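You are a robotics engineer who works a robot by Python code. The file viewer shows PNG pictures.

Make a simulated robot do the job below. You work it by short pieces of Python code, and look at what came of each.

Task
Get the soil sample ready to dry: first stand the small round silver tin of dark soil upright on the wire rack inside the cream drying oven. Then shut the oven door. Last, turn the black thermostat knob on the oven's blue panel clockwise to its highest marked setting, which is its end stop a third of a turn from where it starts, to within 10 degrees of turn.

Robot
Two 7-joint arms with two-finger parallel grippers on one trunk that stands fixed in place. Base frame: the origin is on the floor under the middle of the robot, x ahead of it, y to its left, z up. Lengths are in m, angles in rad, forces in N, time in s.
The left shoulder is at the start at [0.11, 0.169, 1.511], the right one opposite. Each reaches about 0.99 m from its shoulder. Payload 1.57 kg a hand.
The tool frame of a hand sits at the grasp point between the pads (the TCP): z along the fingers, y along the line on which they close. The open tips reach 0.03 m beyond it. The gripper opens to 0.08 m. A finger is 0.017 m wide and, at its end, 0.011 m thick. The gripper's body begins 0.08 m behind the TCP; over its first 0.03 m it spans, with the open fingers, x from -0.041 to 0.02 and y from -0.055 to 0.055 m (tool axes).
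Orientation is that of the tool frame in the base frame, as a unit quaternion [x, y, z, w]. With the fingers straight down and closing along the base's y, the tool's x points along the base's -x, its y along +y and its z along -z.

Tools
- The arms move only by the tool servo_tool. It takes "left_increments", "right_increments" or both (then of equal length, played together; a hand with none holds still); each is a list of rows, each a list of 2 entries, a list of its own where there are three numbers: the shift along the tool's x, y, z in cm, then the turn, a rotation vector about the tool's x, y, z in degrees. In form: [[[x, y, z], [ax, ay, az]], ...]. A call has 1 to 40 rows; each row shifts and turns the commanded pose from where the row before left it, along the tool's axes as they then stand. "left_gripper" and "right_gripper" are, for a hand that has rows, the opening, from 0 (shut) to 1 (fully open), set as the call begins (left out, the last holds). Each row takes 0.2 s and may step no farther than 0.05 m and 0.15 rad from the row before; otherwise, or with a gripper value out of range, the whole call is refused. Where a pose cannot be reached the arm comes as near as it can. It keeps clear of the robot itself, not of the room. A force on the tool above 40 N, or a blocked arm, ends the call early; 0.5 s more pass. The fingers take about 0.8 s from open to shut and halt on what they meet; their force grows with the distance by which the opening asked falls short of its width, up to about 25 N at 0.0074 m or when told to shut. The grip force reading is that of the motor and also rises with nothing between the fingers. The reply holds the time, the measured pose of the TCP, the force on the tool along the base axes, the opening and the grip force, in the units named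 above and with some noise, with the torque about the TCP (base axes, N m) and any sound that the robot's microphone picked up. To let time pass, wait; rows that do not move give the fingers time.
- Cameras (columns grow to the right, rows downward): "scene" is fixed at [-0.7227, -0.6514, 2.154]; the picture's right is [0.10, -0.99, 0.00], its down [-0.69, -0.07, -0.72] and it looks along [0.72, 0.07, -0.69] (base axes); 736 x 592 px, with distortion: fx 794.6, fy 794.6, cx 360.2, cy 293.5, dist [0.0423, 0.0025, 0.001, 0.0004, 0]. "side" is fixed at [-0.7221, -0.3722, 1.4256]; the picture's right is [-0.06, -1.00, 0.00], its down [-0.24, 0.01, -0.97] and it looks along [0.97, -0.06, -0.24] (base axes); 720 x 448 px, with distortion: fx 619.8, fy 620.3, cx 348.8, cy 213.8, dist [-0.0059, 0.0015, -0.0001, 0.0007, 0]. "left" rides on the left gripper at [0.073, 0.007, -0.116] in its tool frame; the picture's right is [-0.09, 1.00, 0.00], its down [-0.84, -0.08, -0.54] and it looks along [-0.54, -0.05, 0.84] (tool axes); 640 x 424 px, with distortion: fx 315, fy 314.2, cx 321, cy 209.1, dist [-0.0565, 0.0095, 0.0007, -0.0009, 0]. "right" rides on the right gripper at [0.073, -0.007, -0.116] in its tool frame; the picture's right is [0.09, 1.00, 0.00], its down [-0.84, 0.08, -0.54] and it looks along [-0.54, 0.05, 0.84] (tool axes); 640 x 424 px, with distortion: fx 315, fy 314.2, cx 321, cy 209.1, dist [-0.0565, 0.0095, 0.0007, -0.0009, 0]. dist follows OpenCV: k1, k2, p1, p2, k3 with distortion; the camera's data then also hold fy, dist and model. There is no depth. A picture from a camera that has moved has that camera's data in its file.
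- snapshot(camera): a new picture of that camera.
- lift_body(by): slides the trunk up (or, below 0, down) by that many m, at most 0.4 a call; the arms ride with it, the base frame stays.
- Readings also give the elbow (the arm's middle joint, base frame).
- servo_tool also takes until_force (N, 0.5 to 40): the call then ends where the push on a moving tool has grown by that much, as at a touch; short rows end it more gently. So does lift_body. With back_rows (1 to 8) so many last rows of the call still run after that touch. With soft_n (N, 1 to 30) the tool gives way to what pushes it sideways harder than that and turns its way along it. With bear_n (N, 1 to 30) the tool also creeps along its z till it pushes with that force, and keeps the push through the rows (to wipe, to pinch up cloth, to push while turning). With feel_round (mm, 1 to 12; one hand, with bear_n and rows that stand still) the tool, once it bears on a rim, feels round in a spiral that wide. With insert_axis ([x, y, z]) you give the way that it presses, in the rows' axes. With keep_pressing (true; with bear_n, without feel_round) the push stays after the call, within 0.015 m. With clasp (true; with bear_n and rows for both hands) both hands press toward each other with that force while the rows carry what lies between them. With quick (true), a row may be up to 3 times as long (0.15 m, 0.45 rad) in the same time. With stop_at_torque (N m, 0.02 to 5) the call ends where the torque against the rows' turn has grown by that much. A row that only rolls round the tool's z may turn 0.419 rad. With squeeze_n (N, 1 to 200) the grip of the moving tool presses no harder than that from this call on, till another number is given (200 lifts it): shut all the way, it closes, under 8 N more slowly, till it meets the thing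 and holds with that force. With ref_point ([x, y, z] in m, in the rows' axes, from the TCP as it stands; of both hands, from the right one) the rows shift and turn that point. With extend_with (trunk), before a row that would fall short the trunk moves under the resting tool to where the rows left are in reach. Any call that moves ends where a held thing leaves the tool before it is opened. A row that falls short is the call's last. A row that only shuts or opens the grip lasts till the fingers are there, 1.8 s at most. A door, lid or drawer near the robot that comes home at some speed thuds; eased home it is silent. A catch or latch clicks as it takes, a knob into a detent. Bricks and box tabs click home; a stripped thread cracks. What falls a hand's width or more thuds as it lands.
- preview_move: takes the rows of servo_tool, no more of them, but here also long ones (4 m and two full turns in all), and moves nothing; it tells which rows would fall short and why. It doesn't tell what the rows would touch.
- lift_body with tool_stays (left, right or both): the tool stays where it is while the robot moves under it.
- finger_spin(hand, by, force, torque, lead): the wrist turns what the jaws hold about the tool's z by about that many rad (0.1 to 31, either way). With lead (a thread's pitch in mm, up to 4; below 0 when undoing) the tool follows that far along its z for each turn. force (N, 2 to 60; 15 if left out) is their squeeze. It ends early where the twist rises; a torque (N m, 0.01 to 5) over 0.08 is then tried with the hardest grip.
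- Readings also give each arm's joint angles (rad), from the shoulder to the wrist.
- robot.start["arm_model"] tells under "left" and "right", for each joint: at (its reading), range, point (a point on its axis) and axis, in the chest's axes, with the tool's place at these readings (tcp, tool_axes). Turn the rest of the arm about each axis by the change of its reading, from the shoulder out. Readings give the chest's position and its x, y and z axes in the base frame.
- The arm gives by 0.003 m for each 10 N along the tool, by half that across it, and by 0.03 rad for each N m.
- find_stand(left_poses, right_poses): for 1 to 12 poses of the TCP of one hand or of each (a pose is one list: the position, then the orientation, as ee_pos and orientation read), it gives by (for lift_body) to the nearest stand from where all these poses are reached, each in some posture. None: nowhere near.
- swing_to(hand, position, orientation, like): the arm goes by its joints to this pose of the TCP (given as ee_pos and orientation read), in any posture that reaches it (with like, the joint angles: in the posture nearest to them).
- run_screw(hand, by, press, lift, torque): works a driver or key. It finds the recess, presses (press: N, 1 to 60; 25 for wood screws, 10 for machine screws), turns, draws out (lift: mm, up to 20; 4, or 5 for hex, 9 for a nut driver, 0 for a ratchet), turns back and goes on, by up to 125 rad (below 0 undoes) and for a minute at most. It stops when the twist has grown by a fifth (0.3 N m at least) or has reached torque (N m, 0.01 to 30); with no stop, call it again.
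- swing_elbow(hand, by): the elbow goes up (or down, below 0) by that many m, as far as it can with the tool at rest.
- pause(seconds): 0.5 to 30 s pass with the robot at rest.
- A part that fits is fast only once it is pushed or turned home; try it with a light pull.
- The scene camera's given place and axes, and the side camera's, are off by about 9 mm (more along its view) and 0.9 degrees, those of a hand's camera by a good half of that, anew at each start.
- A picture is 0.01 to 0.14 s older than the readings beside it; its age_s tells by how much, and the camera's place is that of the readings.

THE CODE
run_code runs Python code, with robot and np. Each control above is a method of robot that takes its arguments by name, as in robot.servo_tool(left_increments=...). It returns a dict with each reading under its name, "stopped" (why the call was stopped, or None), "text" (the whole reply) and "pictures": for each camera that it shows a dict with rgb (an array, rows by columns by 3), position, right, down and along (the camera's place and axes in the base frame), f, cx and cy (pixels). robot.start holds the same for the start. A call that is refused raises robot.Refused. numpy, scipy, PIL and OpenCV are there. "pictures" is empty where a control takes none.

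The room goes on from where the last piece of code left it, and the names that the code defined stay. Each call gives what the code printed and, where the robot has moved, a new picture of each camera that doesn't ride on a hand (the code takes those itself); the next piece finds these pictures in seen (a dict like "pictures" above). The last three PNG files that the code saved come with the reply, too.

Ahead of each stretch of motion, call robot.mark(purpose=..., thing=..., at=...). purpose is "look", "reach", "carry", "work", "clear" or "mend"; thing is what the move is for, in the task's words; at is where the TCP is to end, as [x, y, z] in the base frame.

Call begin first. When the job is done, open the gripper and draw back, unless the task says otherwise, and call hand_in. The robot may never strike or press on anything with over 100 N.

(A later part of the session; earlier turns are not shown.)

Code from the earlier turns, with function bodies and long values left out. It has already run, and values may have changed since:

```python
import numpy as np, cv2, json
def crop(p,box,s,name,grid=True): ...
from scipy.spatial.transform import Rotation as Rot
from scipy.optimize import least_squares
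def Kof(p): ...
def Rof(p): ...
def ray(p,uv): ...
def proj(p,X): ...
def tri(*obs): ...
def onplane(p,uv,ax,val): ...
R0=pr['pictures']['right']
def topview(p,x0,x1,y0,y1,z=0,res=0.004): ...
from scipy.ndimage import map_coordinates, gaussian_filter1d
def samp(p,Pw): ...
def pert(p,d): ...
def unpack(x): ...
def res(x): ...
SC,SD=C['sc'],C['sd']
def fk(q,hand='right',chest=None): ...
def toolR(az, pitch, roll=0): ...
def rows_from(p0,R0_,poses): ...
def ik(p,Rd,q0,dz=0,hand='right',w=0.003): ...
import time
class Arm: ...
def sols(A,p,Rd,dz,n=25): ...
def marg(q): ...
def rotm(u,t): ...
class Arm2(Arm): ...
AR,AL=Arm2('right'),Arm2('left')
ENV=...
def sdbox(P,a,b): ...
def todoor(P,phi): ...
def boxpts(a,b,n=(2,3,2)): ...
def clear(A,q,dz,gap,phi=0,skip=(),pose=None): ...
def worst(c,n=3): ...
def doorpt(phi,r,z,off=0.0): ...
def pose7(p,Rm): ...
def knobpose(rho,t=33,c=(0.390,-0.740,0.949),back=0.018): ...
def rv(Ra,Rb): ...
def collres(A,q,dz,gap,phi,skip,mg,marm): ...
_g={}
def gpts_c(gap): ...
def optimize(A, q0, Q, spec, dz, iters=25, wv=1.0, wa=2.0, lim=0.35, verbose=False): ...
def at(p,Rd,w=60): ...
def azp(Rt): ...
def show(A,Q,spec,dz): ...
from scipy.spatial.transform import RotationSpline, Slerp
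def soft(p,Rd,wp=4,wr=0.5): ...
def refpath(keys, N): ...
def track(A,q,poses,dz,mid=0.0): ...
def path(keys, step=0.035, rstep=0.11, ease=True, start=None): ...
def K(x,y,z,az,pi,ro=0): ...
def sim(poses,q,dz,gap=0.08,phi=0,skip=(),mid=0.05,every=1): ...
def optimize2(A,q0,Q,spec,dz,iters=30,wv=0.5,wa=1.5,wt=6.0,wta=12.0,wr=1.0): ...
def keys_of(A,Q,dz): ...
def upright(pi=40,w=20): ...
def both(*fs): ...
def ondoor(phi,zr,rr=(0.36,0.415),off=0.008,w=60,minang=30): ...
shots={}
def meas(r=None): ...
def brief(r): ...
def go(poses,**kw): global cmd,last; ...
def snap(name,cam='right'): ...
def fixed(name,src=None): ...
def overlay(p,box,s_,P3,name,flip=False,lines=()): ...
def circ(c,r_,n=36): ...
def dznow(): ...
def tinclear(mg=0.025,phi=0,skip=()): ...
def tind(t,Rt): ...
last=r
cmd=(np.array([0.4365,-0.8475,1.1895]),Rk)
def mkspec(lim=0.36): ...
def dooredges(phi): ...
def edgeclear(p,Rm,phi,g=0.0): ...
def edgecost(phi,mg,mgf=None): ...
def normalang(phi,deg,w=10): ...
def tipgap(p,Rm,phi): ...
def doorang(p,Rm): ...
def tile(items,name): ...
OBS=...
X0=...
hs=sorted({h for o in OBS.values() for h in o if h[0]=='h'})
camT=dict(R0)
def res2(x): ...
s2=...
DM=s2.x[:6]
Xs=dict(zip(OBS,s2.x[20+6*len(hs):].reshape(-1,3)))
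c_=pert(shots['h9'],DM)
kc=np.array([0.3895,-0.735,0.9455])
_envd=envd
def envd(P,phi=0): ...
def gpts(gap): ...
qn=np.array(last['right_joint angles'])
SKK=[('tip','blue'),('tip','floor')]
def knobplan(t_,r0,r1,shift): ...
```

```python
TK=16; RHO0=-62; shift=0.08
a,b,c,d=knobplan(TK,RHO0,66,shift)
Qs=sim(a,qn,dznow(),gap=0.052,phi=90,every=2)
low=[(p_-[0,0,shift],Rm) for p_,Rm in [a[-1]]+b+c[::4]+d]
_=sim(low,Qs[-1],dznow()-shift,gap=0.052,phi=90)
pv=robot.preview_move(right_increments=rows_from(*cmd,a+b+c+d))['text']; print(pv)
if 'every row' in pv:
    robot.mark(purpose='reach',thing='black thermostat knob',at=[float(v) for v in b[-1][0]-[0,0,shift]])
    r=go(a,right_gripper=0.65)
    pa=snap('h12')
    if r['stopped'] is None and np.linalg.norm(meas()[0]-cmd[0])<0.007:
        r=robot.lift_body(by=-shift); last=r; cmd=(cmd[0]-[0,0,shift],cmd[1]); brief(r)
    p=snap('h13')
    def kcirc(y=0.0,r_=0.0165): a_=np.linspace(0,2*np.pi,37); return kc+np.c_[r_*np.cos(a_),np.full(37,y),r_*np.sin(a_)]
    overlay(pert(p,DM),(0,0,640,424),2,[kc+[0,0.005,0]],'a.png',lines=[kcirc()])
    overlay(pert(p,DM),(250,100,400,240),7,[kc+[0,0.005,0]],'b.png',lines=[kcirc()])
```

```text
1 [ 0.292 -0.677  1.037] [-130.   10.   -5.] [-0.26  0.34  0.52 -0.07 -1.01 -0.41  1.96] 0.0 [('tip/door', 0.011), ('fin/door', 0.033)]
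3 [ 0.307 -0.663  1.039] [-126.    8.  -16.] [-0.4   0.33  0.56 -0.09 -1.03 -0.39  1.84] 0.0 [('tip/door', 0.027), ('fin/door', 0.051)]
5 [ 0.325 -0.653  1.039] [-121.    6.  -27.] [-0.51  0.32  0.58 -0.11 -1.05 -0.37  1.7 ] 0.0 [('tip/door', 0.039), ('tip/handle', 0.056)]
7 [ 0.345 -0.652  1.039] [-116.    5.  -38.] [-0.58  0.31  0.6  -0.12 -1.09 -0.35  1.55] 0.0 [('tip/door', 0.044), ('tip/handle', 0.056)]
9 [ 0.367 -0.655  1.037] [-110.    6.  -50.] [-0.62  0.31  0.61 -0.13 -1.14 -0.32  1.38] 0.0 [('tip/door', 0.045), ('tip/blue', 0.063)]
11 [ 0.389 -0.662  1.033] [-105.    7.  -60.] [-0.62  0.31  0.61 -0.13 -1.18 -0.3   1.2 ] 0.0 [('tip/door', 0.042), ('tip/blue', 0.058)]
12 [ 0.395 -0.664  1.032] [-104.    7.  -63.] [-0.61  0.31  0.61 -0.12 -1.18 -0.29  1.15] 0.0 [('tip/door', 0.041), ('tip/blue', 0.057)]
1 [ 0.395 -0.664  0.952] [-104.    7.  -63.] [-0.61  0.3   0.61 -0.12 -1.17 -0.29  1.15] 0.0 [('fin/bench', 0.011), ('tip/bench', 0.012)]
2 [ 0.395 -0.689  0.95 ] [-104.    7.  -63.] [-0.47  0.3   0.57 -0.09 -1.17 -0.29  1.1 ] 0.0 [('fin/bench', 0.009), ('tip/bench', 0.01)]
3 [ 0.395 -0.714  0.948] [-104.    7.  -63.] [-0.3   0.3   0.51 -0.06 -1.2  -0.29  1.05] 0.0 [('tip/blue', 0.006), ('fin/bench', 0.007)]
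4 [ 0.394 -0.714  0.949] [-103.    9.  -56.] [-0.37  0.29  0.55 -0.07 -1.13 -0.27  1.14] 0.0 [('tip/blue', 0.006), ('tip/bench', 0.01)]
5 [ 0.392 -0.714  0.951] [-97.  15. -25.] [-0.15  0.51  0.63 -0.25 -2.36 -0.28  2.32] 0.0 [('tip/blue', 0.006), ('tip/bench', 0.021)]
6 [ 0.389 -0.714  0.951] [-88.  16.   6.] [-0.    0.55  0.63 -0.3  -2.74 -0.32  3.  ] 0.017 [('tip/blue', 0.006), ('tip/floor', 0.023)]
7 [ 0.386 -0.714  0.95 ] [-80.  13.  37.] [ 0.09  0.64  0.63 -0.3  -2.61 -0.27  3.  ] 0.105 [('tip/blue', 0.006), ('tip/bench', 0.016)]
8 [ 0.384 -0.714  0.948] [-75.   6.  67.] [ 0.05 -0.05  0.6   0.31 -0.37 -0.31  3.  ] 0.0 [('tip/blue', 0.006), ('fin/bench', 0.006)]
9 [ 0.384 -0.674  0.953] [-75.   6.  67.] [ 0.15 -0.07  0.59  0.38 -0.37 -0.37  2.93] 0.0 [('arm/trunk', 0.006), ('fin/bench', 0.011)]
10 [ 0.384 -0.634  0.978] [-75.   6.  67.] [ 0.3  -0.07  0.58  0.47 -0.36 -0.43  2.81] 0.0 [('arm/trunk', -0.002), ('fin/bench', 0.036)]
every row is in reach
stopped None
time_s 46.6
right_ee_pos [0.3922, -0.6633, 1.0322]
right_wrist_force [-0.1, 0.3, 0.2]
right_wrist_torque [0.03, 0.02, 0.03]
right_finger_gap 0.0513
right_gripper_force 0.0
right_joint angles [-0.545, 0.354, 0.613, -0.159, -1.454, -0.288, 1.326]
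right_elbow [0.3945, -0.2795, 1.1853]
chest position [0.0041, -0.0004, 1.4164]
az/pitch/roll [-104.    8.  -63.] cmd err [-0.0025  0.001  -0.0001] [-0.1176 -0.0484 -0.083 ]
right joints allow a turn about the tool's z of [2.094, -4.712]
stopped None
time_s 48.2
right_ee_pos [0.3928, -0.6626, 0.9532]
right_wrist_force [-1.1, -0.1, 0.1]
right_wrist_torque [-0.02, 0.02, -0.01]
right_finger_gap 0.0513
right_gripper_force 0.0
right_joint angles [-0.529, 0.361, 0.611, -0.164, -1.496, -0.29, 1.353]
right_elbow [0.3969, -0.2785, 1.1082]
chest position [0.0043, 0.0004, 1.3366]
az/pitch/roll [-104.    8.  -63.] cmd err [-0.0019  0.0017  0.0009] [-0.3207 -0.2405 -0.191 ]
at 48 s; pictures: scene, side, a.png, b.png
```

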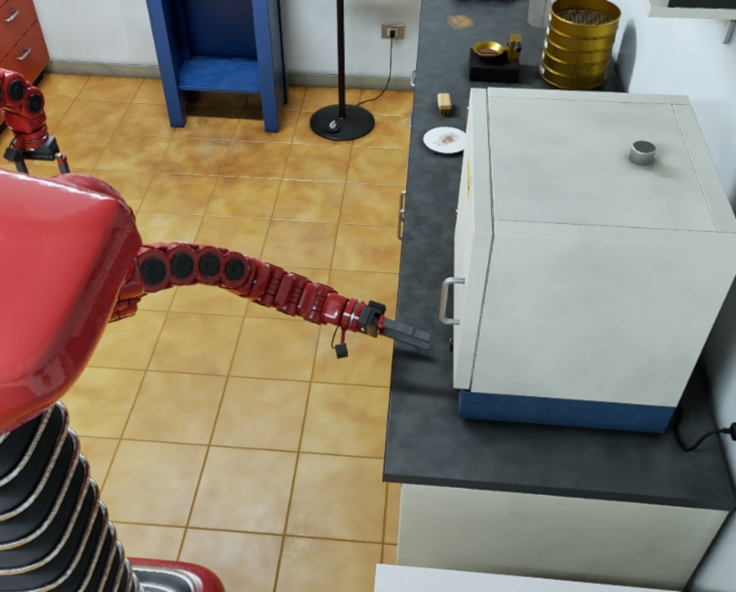

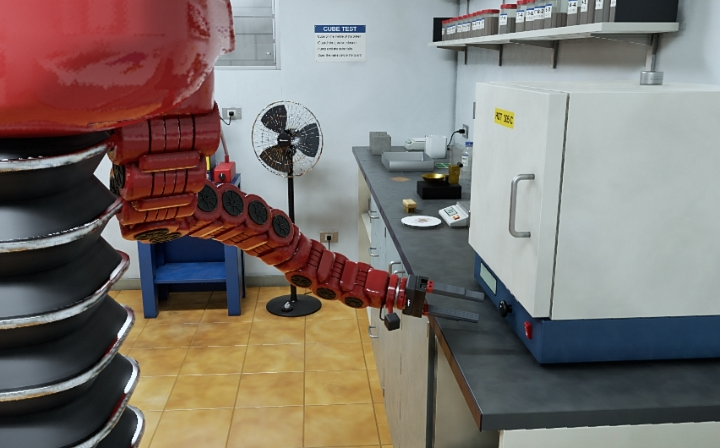

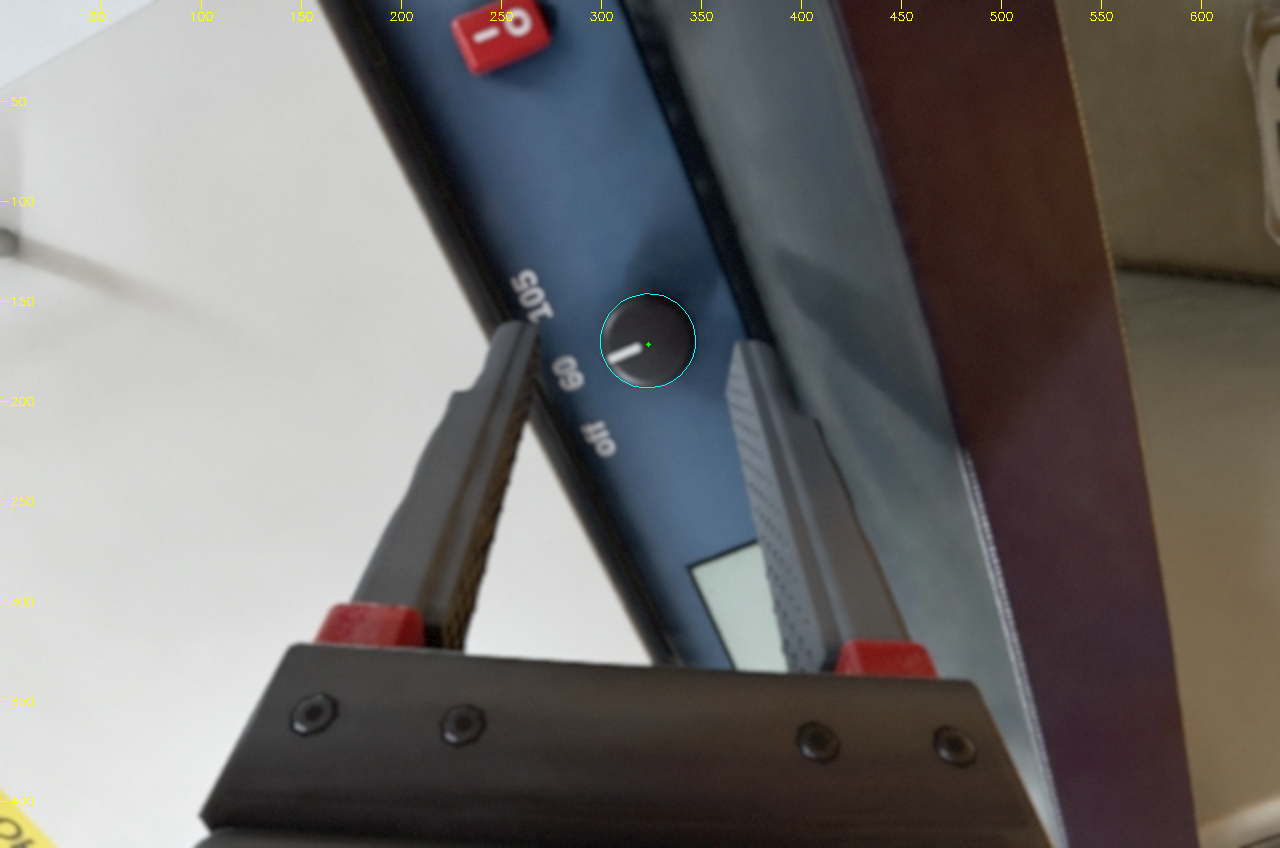

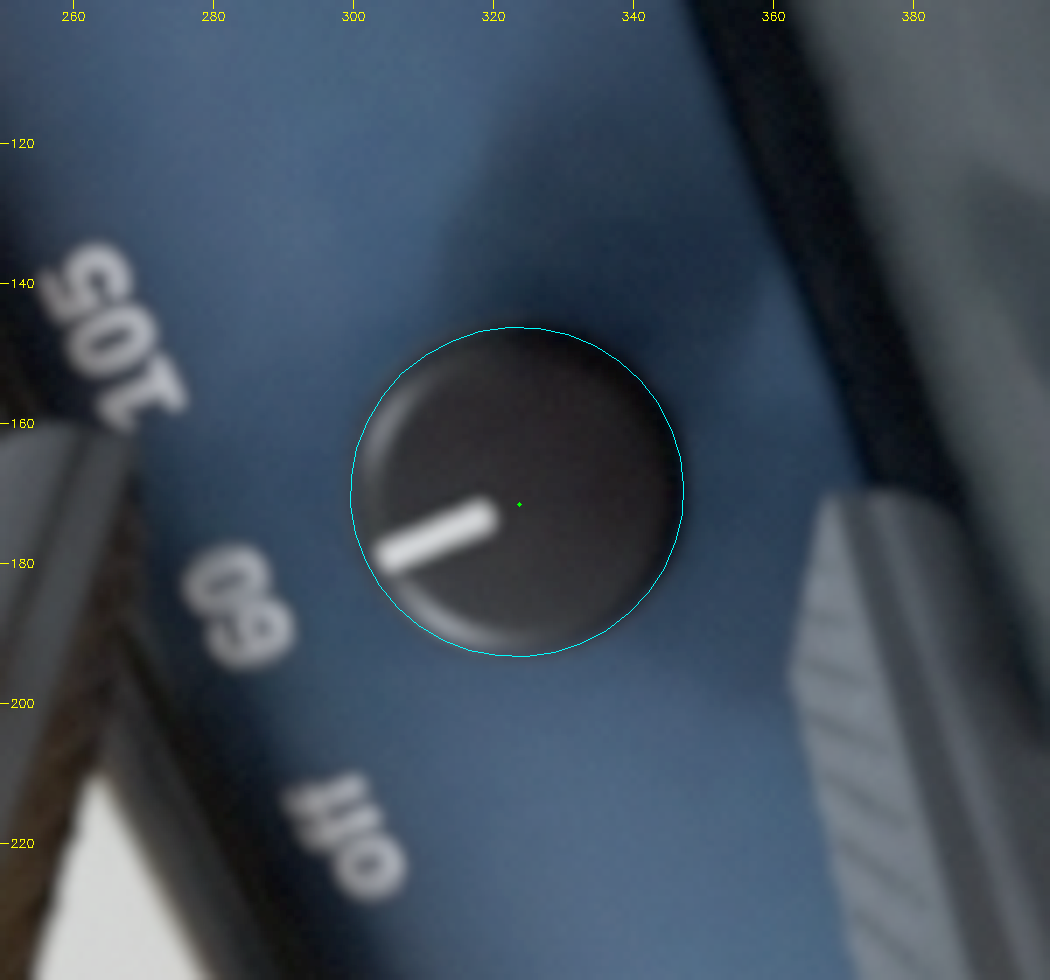

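```python
qn=np.array(last['right_joint angles']); dz_=dznow(); print(dz_)
rhos=np.linspace(-62,64,19)
sw=[knobpose(r_,TK,kc,0.0215) for r_ in rhos]
pre_=[(sw[0][0]+[0,0.025,0.002],sw[0][1])]
allp=pre_+[sw[0]]+sw
spec=[{'gap':0.033,'phi':90,'mg':0,'marm':0.03,'lim':0.15,'task':at(*p_,w=200)} for p_ in allp]
for name,qe in (('stay',None),('pos',[0.6,0.1,0.2,0.38,-0.2,-0.25,2.2])):
    if qe is None: Qi,E=track(AR,qn,allp,dz_,mid=0.0)
    else: Qi=np.linspace(qn,qe,len(allp))
    Qk,c=optimize2(AR,qn,Qi,spec,dz_,iters=60,wv=1,wa=1.5,wt=0,wta=0,wr=0); print(name,c); print(np.round(Qk[::2],2))
t0=time.time()
for n_ in (3,6,9,12,15,19):
    print(rhos[n_-1],robot.preview_move(right_increments=rows_from(*cmd,pre_+sw[:n_]))['text'][:150])
```

```text
-0.08810000000000007
stay 1165.1599943122503
[[-0.32  0.38  0.53 -0.15 -1.59 -0.3   1.36]
 [-0.09  0.42  0.45 -0.17 -1.79 -0.32  1.45]
 [-0.08  0.47  0.5  -0.21 -2.02 -0.31  1.8 ]
 [-0.07  0.51  0.55 -0.25 -2.26 -0.31  2.14]
 [-0.06  0.54  0.61 -0.28 -2.49 -0.31  2.46]
 [-0.03  0.55  0.63 -0.29 -2.66 -0.32  2.76]
 [-0.02  0.56  0.65 -0.3  -2.79 -0.32  3.04]
 [ 0.01  0.57  0.67 -0.31 -2.87 -0.32  3.25]
 [ 0.03  0.58  0.67 -0.32 -2.93 -0.33  3.46]
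 [ 0.02  0.58  0.67 -0.32 -2.95 -0.34  3.69]
 [-1.42  0.    0.52 -0.3   1.48  0.04  1.72]]
pos 1.0302563307695065
[[-0.43  0.31  0.55 -0.1  -1.24 -0.29  1.15]
 [-0.31  0.2   0.5   0.04 -0.79 -0.34  0.8 ]
 [-0.27  0.12  0.53  0.15 -0.46 -0.4   0.85]
 [-0.15  0.08  0.54  0.22 -0.33 -0.42  1.01]
 [-0.03  0.06  0.53  0.27 -0.29 -0.42  1.19]
 [ 0.1   0.06  0.51  0.31 -0.29 -0.41  1.38]
 [ 0.21  0.05  0.48  0.34 -0.31 -0.39  1.57]
 [ 0.31  0.04  0.45  0.36 -0.37 -0.36  1.77]
 [ 0.4   0.04  0.41  0.37 -0.45 -0.33  1.99]
 [ 0.46  0.04  0.37  0.37 -0.57 -0.29  2.25]
 [ 0.51  0.04  0.33  0.36 -0.73 -0.25  2.55]]
-48.0 every row is in reach
-27.0 every row is in reach
-6.0 every row is in reach
15.0 every row is in reach
36.0 every row is in reach
64.0 every row is in reach
at 48 s; pictures: scene, side
```

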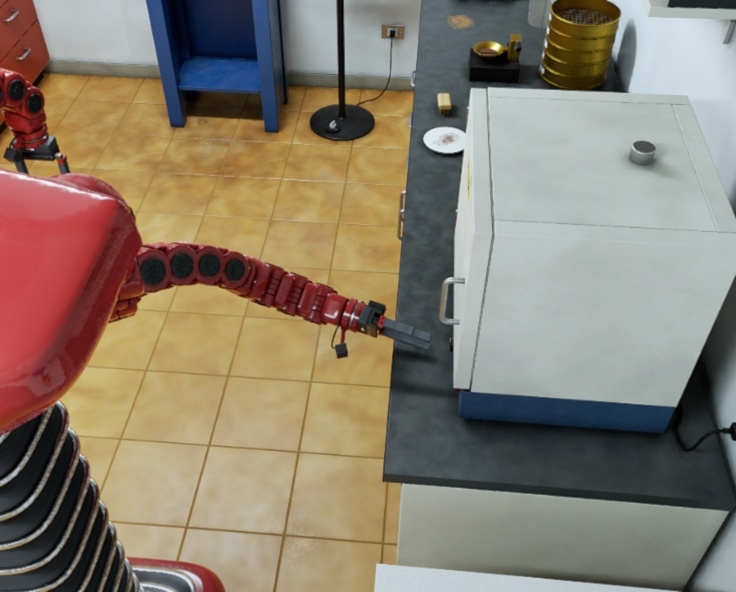

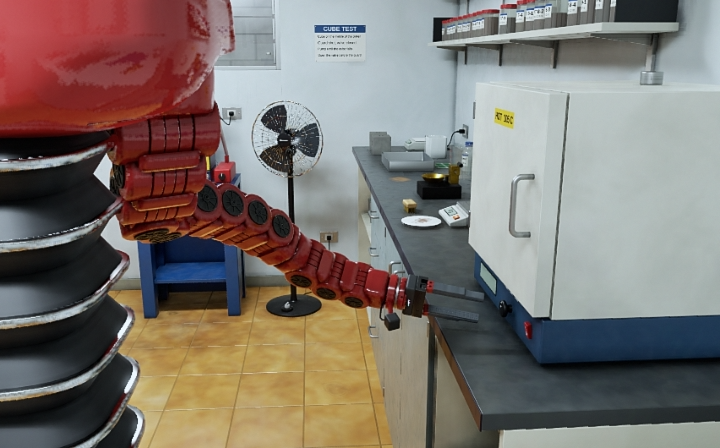

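```python
for n_ in (1,5,10,14,19):
    p_,Rm=sw[n_-1]
    ext=[(p_,Rm@rotm([0,0,1],np.radians(20*k))) for k in range(1,13)]
    print(rhos[n_-1],len(pre_)+n_,robot.preview_move(right_increments=rows_from(*cmd,pre_+sw[:n_]+ext))['text'][:190])
# self-motion at the present pose
q=qn.copy(); t_,R_,_,_=AR.chain(q,dz_); prev=None
for k in range(16):
    t,Rt,Ps,As=AR.fk(q,dz_); J=np.vstack([np.cross(As,t-Ps).T,As.T])/AR.n; nv=np.linalg.svd(J)[2][-1]
    if prev is None: nv*=np.sign(nv[3])
    elif nv@prev<0: nv=-nv
    prev=nv; print(np.round(q,2),np.round(AR.H[9],3),worst(clear(AR,q,dz_,0.05,90,[(a_,b_) for a_ in ('tip','fin','body','cam') for b_ in envd(np.zeros((1,3)))]),1))
    q,e,_=AR.ik(t_,R_,q+0.22*nv/AR.n,dz_)
```

```text
-62.0 2 right hand would fall short: row 10, 11, 12, 13, 14 (row 10: joint 7 at its end (1 is at the shoulder); short by 0.002 m and 0.244 rad; another posture of the arm reaches the last pose; with
-34.0 6 right hand would fall short: row 13, 14, 15, 16, 17, 18 (row 13: joint 7 at its end (1 is at the shoulder); short by 0.0 m and 0.087 rad; another posture of the arm reaches the last pose; wi
1.0 11 right hand would fall short: row 18, 19, 20, 21, 22, 23 (row 18: joint 7 at its end (1 is at the shoulder); short by 0.0 m and 0.349 rad; another posture of the arm reaches the last pose; wi
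29.0 15 right hand would fall short: row 21, 22, 23, 24, 25 (row 21: joint 7 at its end (1 is at the shoulder); short by 0.001 m and 0.105 rad; another posture of the arm reaches the last pose; with
64.0 20 every row is in reach
[-0.53  0.36  0.61 -0.16 -1.5  -0.29  1.35] [ 0.395 -0.28   1.106] [('arm/bench', 0.081)]
[-0.59  0.33  0.62 -0.15 -1.34 -0.28  1.27] [ 0.389 -0.276  1.097] [('arm/bench', 0.081)]
[-0.64  0.3   0.62 -0.13 -1.18 -0.28  1.18] [ 0.382 -0.272  1.089] [('arm/trunk', 0.07)]
[-0.69  0.27  0.63 -0.12 -1.02 -0.28  1.1 ] [ 0.375 -0.27   1.081] [('arm/trunk', 0.06)]
[-0.72  0.25  0.63 -0.11 -0.95 -0.29  1.07] [ 0.372 -0.27   1.077] [('arm/trunk', 0.056)]
[-0.72  0.25  0.63 -0.11 -0.95 -0.29  1.07] [ 0.372 -0.27   1.077] [('arm/trunk', 0.056)]
[-0.72  0.25  0.63 -0.11 -0.95 -0.29  1.07] [ 0.372 -0.27   1.077] [('arm/trunk', 0.056)]
[-0.72  0.25  0.63 -0.11 -0.95 -0.29  1.07] [ 0.372 -0.27   1.077] [('arm/trunk', 0.056)]
[-0.72  0.25  0.63 -0.11 -0.95 -0.29  1.07] [ 0.372 -0.27   1.077] [('arm/trunk', 0.056)]
[-0.72  0.25  0.63 -0.11 -0.95 -0.29  1.07] [ 0.372 -0.27   1.077] [('arm/trunk', 0.056)]
[-0.72  0.25  0.63 -0.11 -0.95 -0.29  1.07] [ 0.372 -0.27   1.077] [('arm/trunk', 0.056)]
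[-0.72  0.25  0.63 -0.11 -0.95 -0.29  1.07] [ 0.372 -0.27   1.077] [('arm/trunk', 0.056)]
[-0.72  0.25  0.63 -0.11 -0.95 -0.29  1.07] [ 0.372 -0.27   1.077] [('arm/trunk', 0.056)]
[-0.72  0.25  0.63 -0.11 -0.95 -0.29  1.07] [ 0.372 -0.27   1.077] [('arm/trunk', 0.056)]
[-0.72  0.25  0.63 -0.11 -0.95 -0.29  1.07] [ 0.372 -0.27   1.077] [('arm/trunk', 0.056)]
[-0.72  0.25  0.63 -0.11 -0.95 -0.29  1.07] [ 0.372 -0.27   1.077] [('arm/trunk', 0.056)]
at 48 s; pictures: scene, side
```

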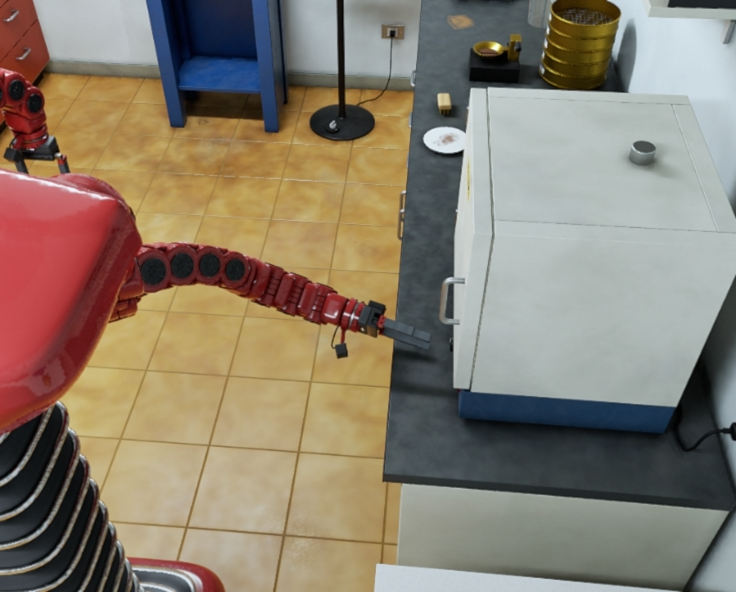

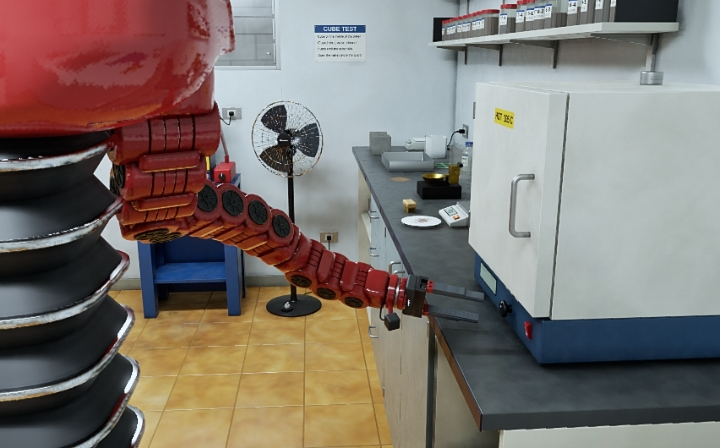

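```python
def selfmotion(pose,q,dz,n=18,step=0.25):
    q,e,_=AR.ik(*pose,q,dz); prev=None; out=[]
    for k in range(n):
        t,Rt,Ps,As=AR.fk(q,dz); J=np.vstack([np.cross(As,t-Ps).T,As.T])/AR.n; nv=np.linalg.svd(J)[2][-1]
        if prev is None: nv*=np.sign(nv[3])
        elif nv@prev<0: nv=-nv
        prev=nv; H=AR.H.copy(); out.append(q)
        print(np.round(q,2),np.round(H[9],3),worst(clear(AR,q,dz,0.05,90,[(a_,b_) for a_ in ('tip','fin','body','cam') for b_ in envd(np.zeros((1,3)))]),1))
        q,e,_=AR.ik(*pose,q+step*nv/AR.n,dz)
    return out
print('at grip'); _=selfmotion(sw[0],qn,dz_)
print('15 mm short'); _=selfmotion((sw[0][0]+[0,0.016,0.002],sw[0][1]),qn,dz_,n=14)
```

```text
at grip
[-0.2   0.36  0.49 -0.11 -1.51 -0.29  1.26] [ 0.394 -0.328  1.093] [('arm/bench', 0.041)]
[-0.25  0.33  0.5  -0.08 -1.34 -0.29  1.15] [ 0.386 -0.324  1.082] [('arm/bench', 0.041)]
[-0.29  0.29  0.5  -0.05 -1.18 -0.29  1.05] [ 0.377 -0.322  1.072] [('arm/bench', 0.041)]
[-0.31  0.26  0.51 -0.02 -1.03 -0.31  0.95] [ 0.367 -0.322  1.062] [('arm/bench', 0.041)]
[-0.32  0.23  0.51  0.01 -0.88 -0.32  0.86] [ 0.355 -0.324  1.052] [('arm/bench', 0.041)]
[-0.3   0.19  0.5   0.05 -0.77 -0.35  0.79] [ 0.342 -0.329  1.043] [('arm/bench', 0.041)]
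[-0.24  0.17  0.48  0.1  -0.72 -0.37  0.72] [ 0.329 -0.336  1.035] [('arm/bench', 0.041)]
[-0.13  0.16  0.44  0.14 -0.74 -0.4   0.67] [ 0.32  -0.341  1.026] [('arm/bench', 0.041)]
[-0.    0.16  0.39  0.17 -0.82 -0.41  0.62] [ 0.314 -0.344  1.018] [('arm/bench', 0.041)]
[ 0.13  0.17  0.32  0.2  -0.92 -0.41  0.57] [ 0.312 -0.345  1.01 ] [('arm/bench', 0.041)]
[ 0.26  0.17  0.25  0.22 -1.03 -0.41  0.53] [ 0.312 -0.344  1.003] [('arm/bench', 0.041)]
[ 0.39  0.18  0.17  0.24 -1.16 -0.41  0.5 ] [ 0.314 -0.341  0.997] [('arm/bench', 0.041)]
[ 0.52  0.18  0.09  0.24 -1.3  -0.4   0.48] [ 0.317 -0.337  0.994] [('arm/bench', 0.041)]
[ 0.64  0.18  0.01  0.24 -1.43 -0.39  0.47] [ 0.321 -0.334  0.993] [('arm/bench', 0.041)]
[ 0.76  0.18 -0.07  0.24 -1.57 -0.38  0.47] [ 0.324 -0.33   0.995] [('arm/bench', 0.041)]
[ 0.89  0.18 -0.15  0.23 -1.71 -0.37  0.49] [ 0.328 -0.328  0.998] [('arm/bench', 0.041)]
[ 1.01  0.18 -0.22  0.22 -1.86 -0.36  0.52] [ 0.33  -0.326  1.003] [('arm/bench', 0.041)]
[ 1.13  0.18 -0.29  0.2  -2.   -0.36  0.56] [ 0.332 -0.326  1.009] [('arm/bench', 0.041)]
15 mm short
[-0.3   0.36  0.52 -0.13 -1.5  -0.29  1.29] [ 0.397 -0.313  1.098] [('arm/bench', 0.053)]
[-0.36  0.33  0.53 -0.1  -1.33 -0.29  1.18] [ 0.389 -0.309  1.087] [('arm/bench', 0.053)]
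[-0.4   0.29  0.54 -0.08 -1.16 -0.29  1.08] [ 0.38  -0.306  1.077] [('arm/bench', 0.053)]
[-0.44  0.26  0.55 -0.05 -1.   -0.3   0.98] [ 0.37  -0.305  1.067] [('arm/bench', 0.053)]
[-0.47  0.22  0.55 -0.02 -0.83 -0.32  0.9 ] [ 0.359 -0.307  1.058] [('arm/bench', 0.053)]
[-0.49  0.18  0.56  0.01 -0.69 -0.34  0.82] [ 0.347 -0.311  1.05 ] [('arm/bench', 0.053)]
[-0.48  0.15  0.55  0.05 -0.57 -0.37  0.77] [ 0.334 -0.319  1.043] [('arm/bench', 0.053)]
[-0.42  0.13  0.54  0.09 -0.52 -0.4   0.72] [ 0.321 -0.327  1.037] [('arm/trunk', 0.052)]
[-0.31  0.12  0.51  0.14 -0.55 -0.42  0.68] [ 0.312 -0.334  1.03 ] [('arm/bench', 0.053)]
[-0.18  0.13  0.47  0.17 -0.62 -0.43  0.64] [ 0.307 -0.338  1.023] [('arm/bench', 0.053)]
[-0.05  0.13  0.41  0.21 -0.73 -0.44  0.59] [ 0.303 -0.34   1.014] [('arm/bench', 0.053)]
[ 0.08  0.14  0.34  0.23 -0.85 -0.44  0.55] [ 0.302 -0.339  1.006] [('arm/bench', 0.053)]
[ 0.21  0.15  0.27  0.25 -0.97 -0.44  0.5 ] [ 0.304 -0.336  0.999] [('arm/bench', 0.053)]
[ 0.34  0.16  0.19  0.26 -1.11 -0.43  0.47] [ 0.307 -0.332  0.993] [('arm/bench', 0.053)]
at 48 s; pictures: none, as the robot has not moved
```

```python
cmd=(cmd[0]+np.array([-0.0022,0.0014,0.0004]),cmd[1])   # my running sum of rows, set right by the readings
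near=(sw[0][0]+[0,0.014,0.003],sw[0][1])
robot.mark(purpose='reach',thing='black thermostat knob',at=[float(v) for v in sw[0][0]])
r=go(path([cmd,near],step=0.015))
if r['stopped'] is None:
    r=robot.swing_elbow(hand='right',by=-0.085); last=r; brief(r)
p=snap('h14'); overlay(pert(p,DM),(220,100,420,250),6,[kc+[0,0.005,0]],'b.png',lines=[kcirc()])
print(robot.preview_move(right_increments=rows_from(*cmd,sw))['text'])
```

```text
stopped None
time_s 49.4
right_ee_pos [0.3939, -0.6988, 0.9503]
right_wrist_force [-0.9, 0.2, 0.8]
right_wrist_torque [0.0, -0.02, 0.01]
right_finger_gap 0.0513
right_gripper_force 0.1
right_joint angles [-0.332, 0.351, 0.538, -0.122, -1.457, -0.284, 1.262]
right_elbow [0.3946, -0.3122, 1.099]
chest position [0.0046, 0.0001, 1.3366]
az/pitch/roll [-104.    8.  -63.] cmd err [-0.0008  0.0015 -0.001 ] [-0.337   0.1711  0.0648]
right joints allow a turn about the tool's z of [2.269, -4.712]
stopped None
time_s 52.1
right_ee_pos [0.3938, -0.6994, 0.9462]
right_wrist_force [-3.1, -0.5, -1.1]
right_wrist_torque [-0.04, 0.01, 0.25]
right_finger_gap 0.0513
right_gripper_force 0.1
right_joint angles [-0.407, 0.072, 0.585, 0.154, -0.323, -0.445, 0.632]
right_elbow [0.2998, -0.3432, 1.0192]
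chest position [0.0038, 0.0004, 1.3097]
az/pitch/roll [-104.    8.  -63.] cmd err [-0.0009  0.0009 -0.0051] [-0.1878 -0.1848 -0.4303]
every row is in reach
at 52 s; pictures: scene, side, b.png
```

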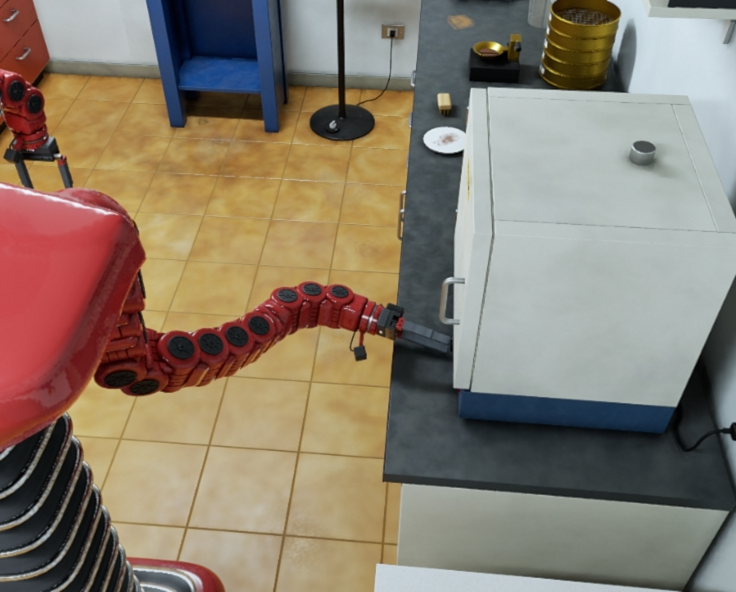

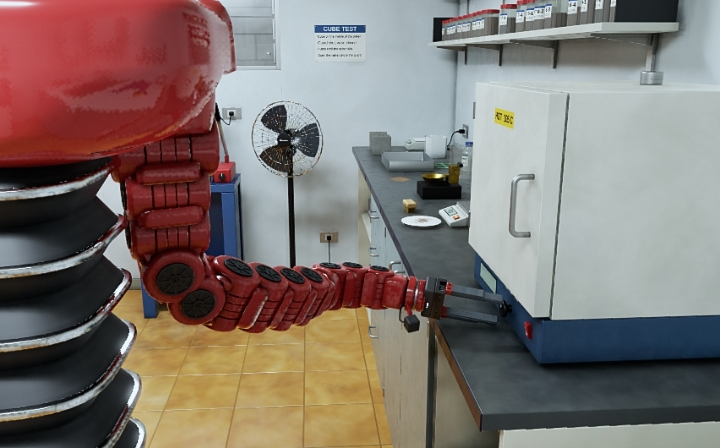

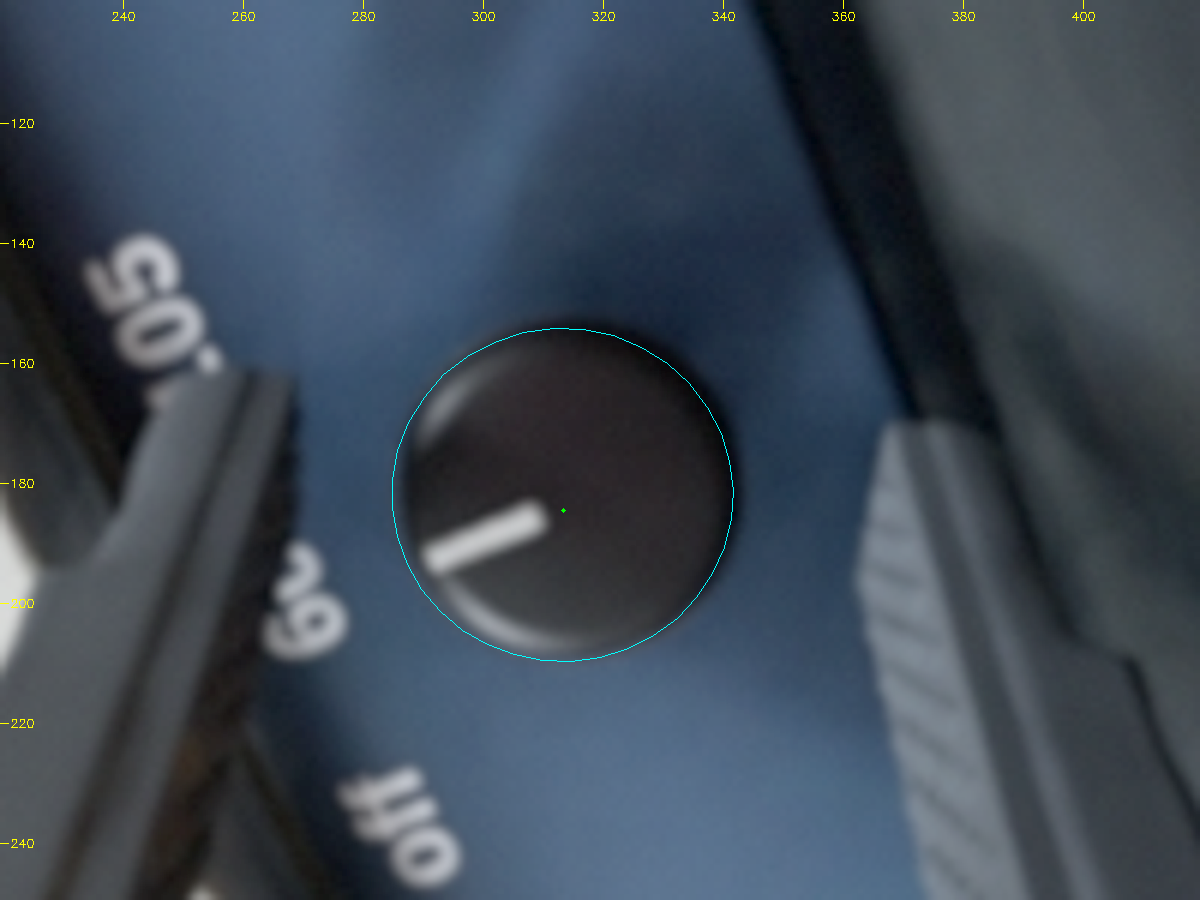

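```python
r=robot.pause(seconds=0.5); last=r; brief(r)
p=snap('h15'); overlay(pert(p,DM),(220,100,420,250),6,[kc+[0,0.005,0]],'b.png',lines=[kcirc()])
fs=fixed('side',{'side':snap('sd_k','side')}); overlay(fs,(390,260,540,350),8,[],'a.png')
```

```text
stopped None
time_s 52.6
right_ee_pos [0.3952, -0.6999, 0.9501]
right_wrist_force [-0.2, -0.2, 0.8]
right_wrist_torque [-0.03, -0.01, -0.02]
right_finger_gap 0.0513
right_gripper_force 0.1
right_joint angles [-0.461, 0.052, 0.616, 0.154, -0.229, -0.452, 0.628]
right_elbow [0.2951, -0.3465, 1.022]
chest position [0.0029, 0.0008, 1.3036]
az/pitch/roll [-104.    8.  -63.] cmd err [ 0.0005  0.0004 -0.0012] [-0.3122 -0.1653 -0.1103]
left_mean force [-0.26, -0.06, 0.07]
right_mean force [-0.32, -0.27, 0.14]
at 53 s; pictures: scene, side, b.png, a.png
```

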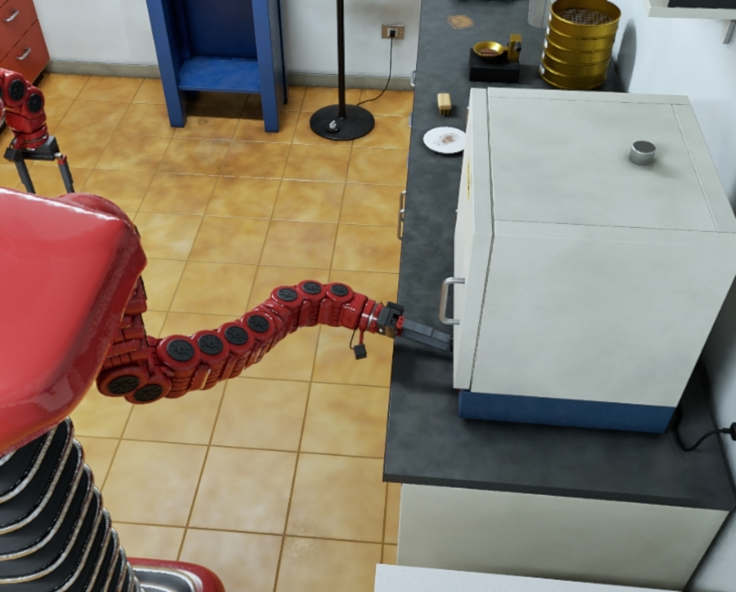

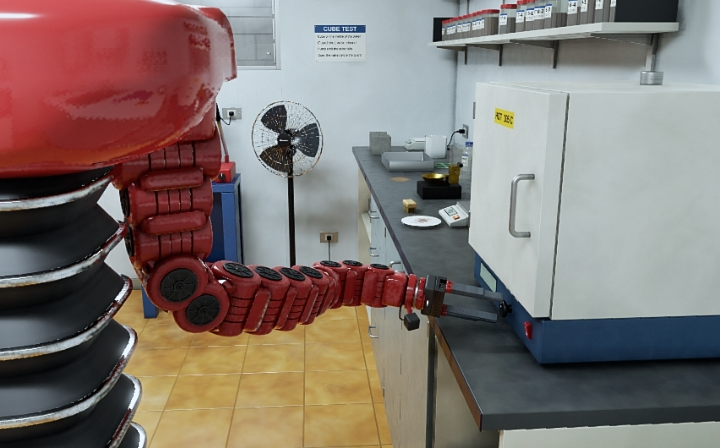

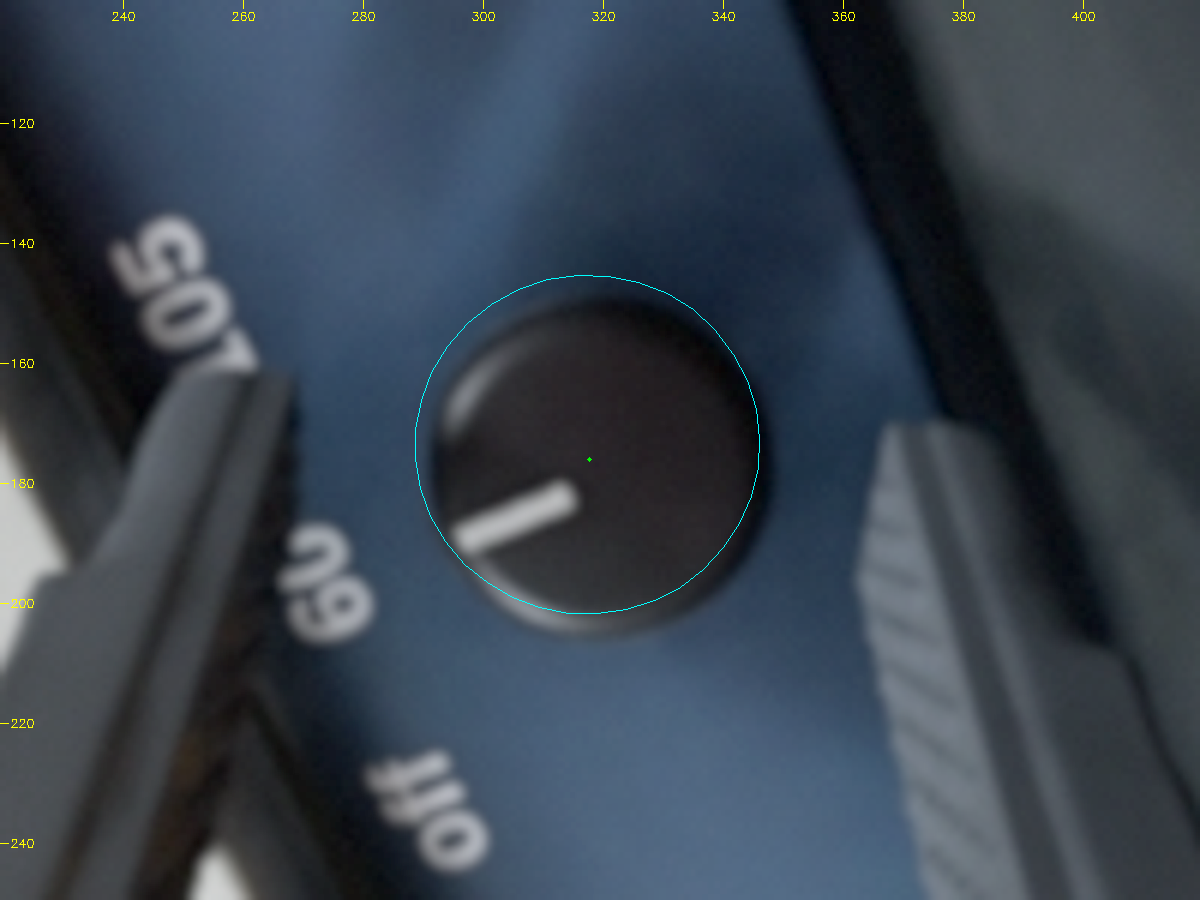

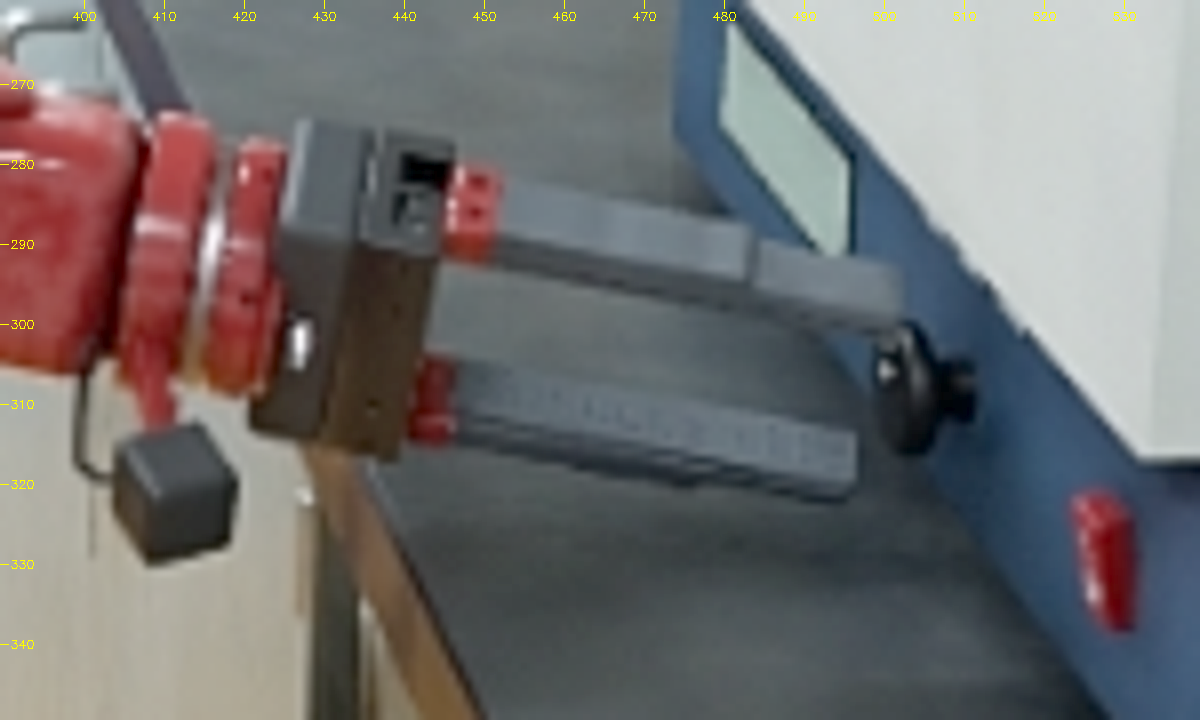

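```python
CT=pert(camT,DM)
def knob_in_tool(p,guess):
    # fit the rim outline (dark disc on blue panel)
    g=p['rgb'].astype(float); blue=g[...,2]-g[...,0]; pts_=[]
    for a_ in np.linspace(0,2*np.pi,60,endpoint=False):
        rr=np.arange(guess[2]-7,guess[2]+7,0.2); u=guess[0]+rr*np.cos(a_); v=guess[1]+rr*np.sin(a_)
        b_=gaussian_filter1d(map_coordinates(blue,[v,u],order=1),3); k=np.argmax(np.gradient(b_))
        if b_[-1]-b_[0]>8 and 3<k<len(rr)-4: pts_.append((u[k],v[k]))
    pts_=np.array(pts_); s_=least_squares(lambda x:np.hypot(*(pts_-x[:2]).T)-x[2],guess,loss='soft_l1',f_scale=0.5); return s_.x,len(pts_)
for h,gs in (('h13',(323,170,23.5)),('h14',(314,181,28)),('h15',(319,177.5,28))):
    x,n_=knob_in_tool(shots[h],gs); X=onplane(pert(shots[h],DM),x[:2],1,kc[1]); dist=np.linalg.norm(X-pert(shots[h],DM)['position'])
    o,d_=ray(CT,x[:2]); print(h,x,n_,X,dist,x[2]*dist/315,'tool',o+d_*dist)
t_,R_=meas(); print('expected in tool',(kc-cmd[0])@cmd[1],(kc-t_)@R_)
```

```text
h13 [323.4068 169.5144  24.1962] 60 [ 0.3891 -0.735   0.9453] 0.2195283820841255 0.016862681246857882 tool [-0.0157  0.0049  0.0719]
h14 [314.4236 180.9711  28.8653] 60 [ 0.3889 -0.735   0.9445] 0.18311566500492937 0.016779943900883883 tool [-0.0063 -0.0016  0.0361]
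h15 [319.5241 177.487   28.9859] 60 [ 0.3917 -0.735   0.9452] 0.18214760144955308 0.016761014339864117 tool [-0.0038  0.0011  0.0362]
expected in tool [-0.0025  0.0026  0.0353] [-0.0027  0.0012  0.0357]
at 53 s; pictures: none, as the robot has not moved
```

```python
GP=0.0205
tgt=(cmd[0]+cmd[1]@np.array([-0.0035,0.0012,0.0362-GP]),cmd[1]); print(tgt[0],knobpose(RHO0,TK,kc,GP)[0])
r=go([(cmd[0]+(tgt[0]-cmd[0])*f,cmd[1]) for f in (0.4,0.8,1.0)])
p=snap('h16'); x,n_=knob_in_tool(p,(319,190,31)); o,d_=ray(CT,x[:2]); dist=0.0168*315/x[2]; print(x,n_,'tool',o+d_*dist, 'by plane',(onplane(pert(p,DM),x[:2],1,kc[1])-meas()[0])@meas()[1])
overlay(CT|{'rgb':p['rgb']},(220,100,420,250),6,[[0,0,GP]],'b.png')
fs=fixed('side',{'side':snap('sd_k2','side')}); overlay(fs,(390,260,540,350),8,[],'a.png')
```

```text
[ 0.3944 -0.7164  0.9498] [ 0.3945 -0.7153  0.9482]
stopped None
time_s 53.7
right_ee_pos [0.3969, -0.7163, 0.9481]
right_wrist_force [0.3, -0.6, 0.4]
right_wrist_torque [-0.02, 0.01, -0.01]
right_finger_gap 0.0513
right_gripper_force 0.0
right_joint angles [-0.429, 0.136, 0.581, 0.079, -0.489, -0.374, 0.663]
right_elbow [0.3268, -0.3343, 1.0273]
chest position [0.0031, -0.0001, 1.3098]
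az/pitch/roll [-104.    8.  -63.] cmd err [ 0.0025  0.0001 -0.0017] [-0.3036 -0.0902 -0.0297]
right joints allow a turn about the tool's z of [2.618, -4.538]
[317.4878 185.2585  31.6166] 60 tool [-0.0008 -0.0003  0.0211] by plane [ 0.0023 -0.0013  0.0201]
at 54 s; pictures: scene, side, b.png, a.png
```

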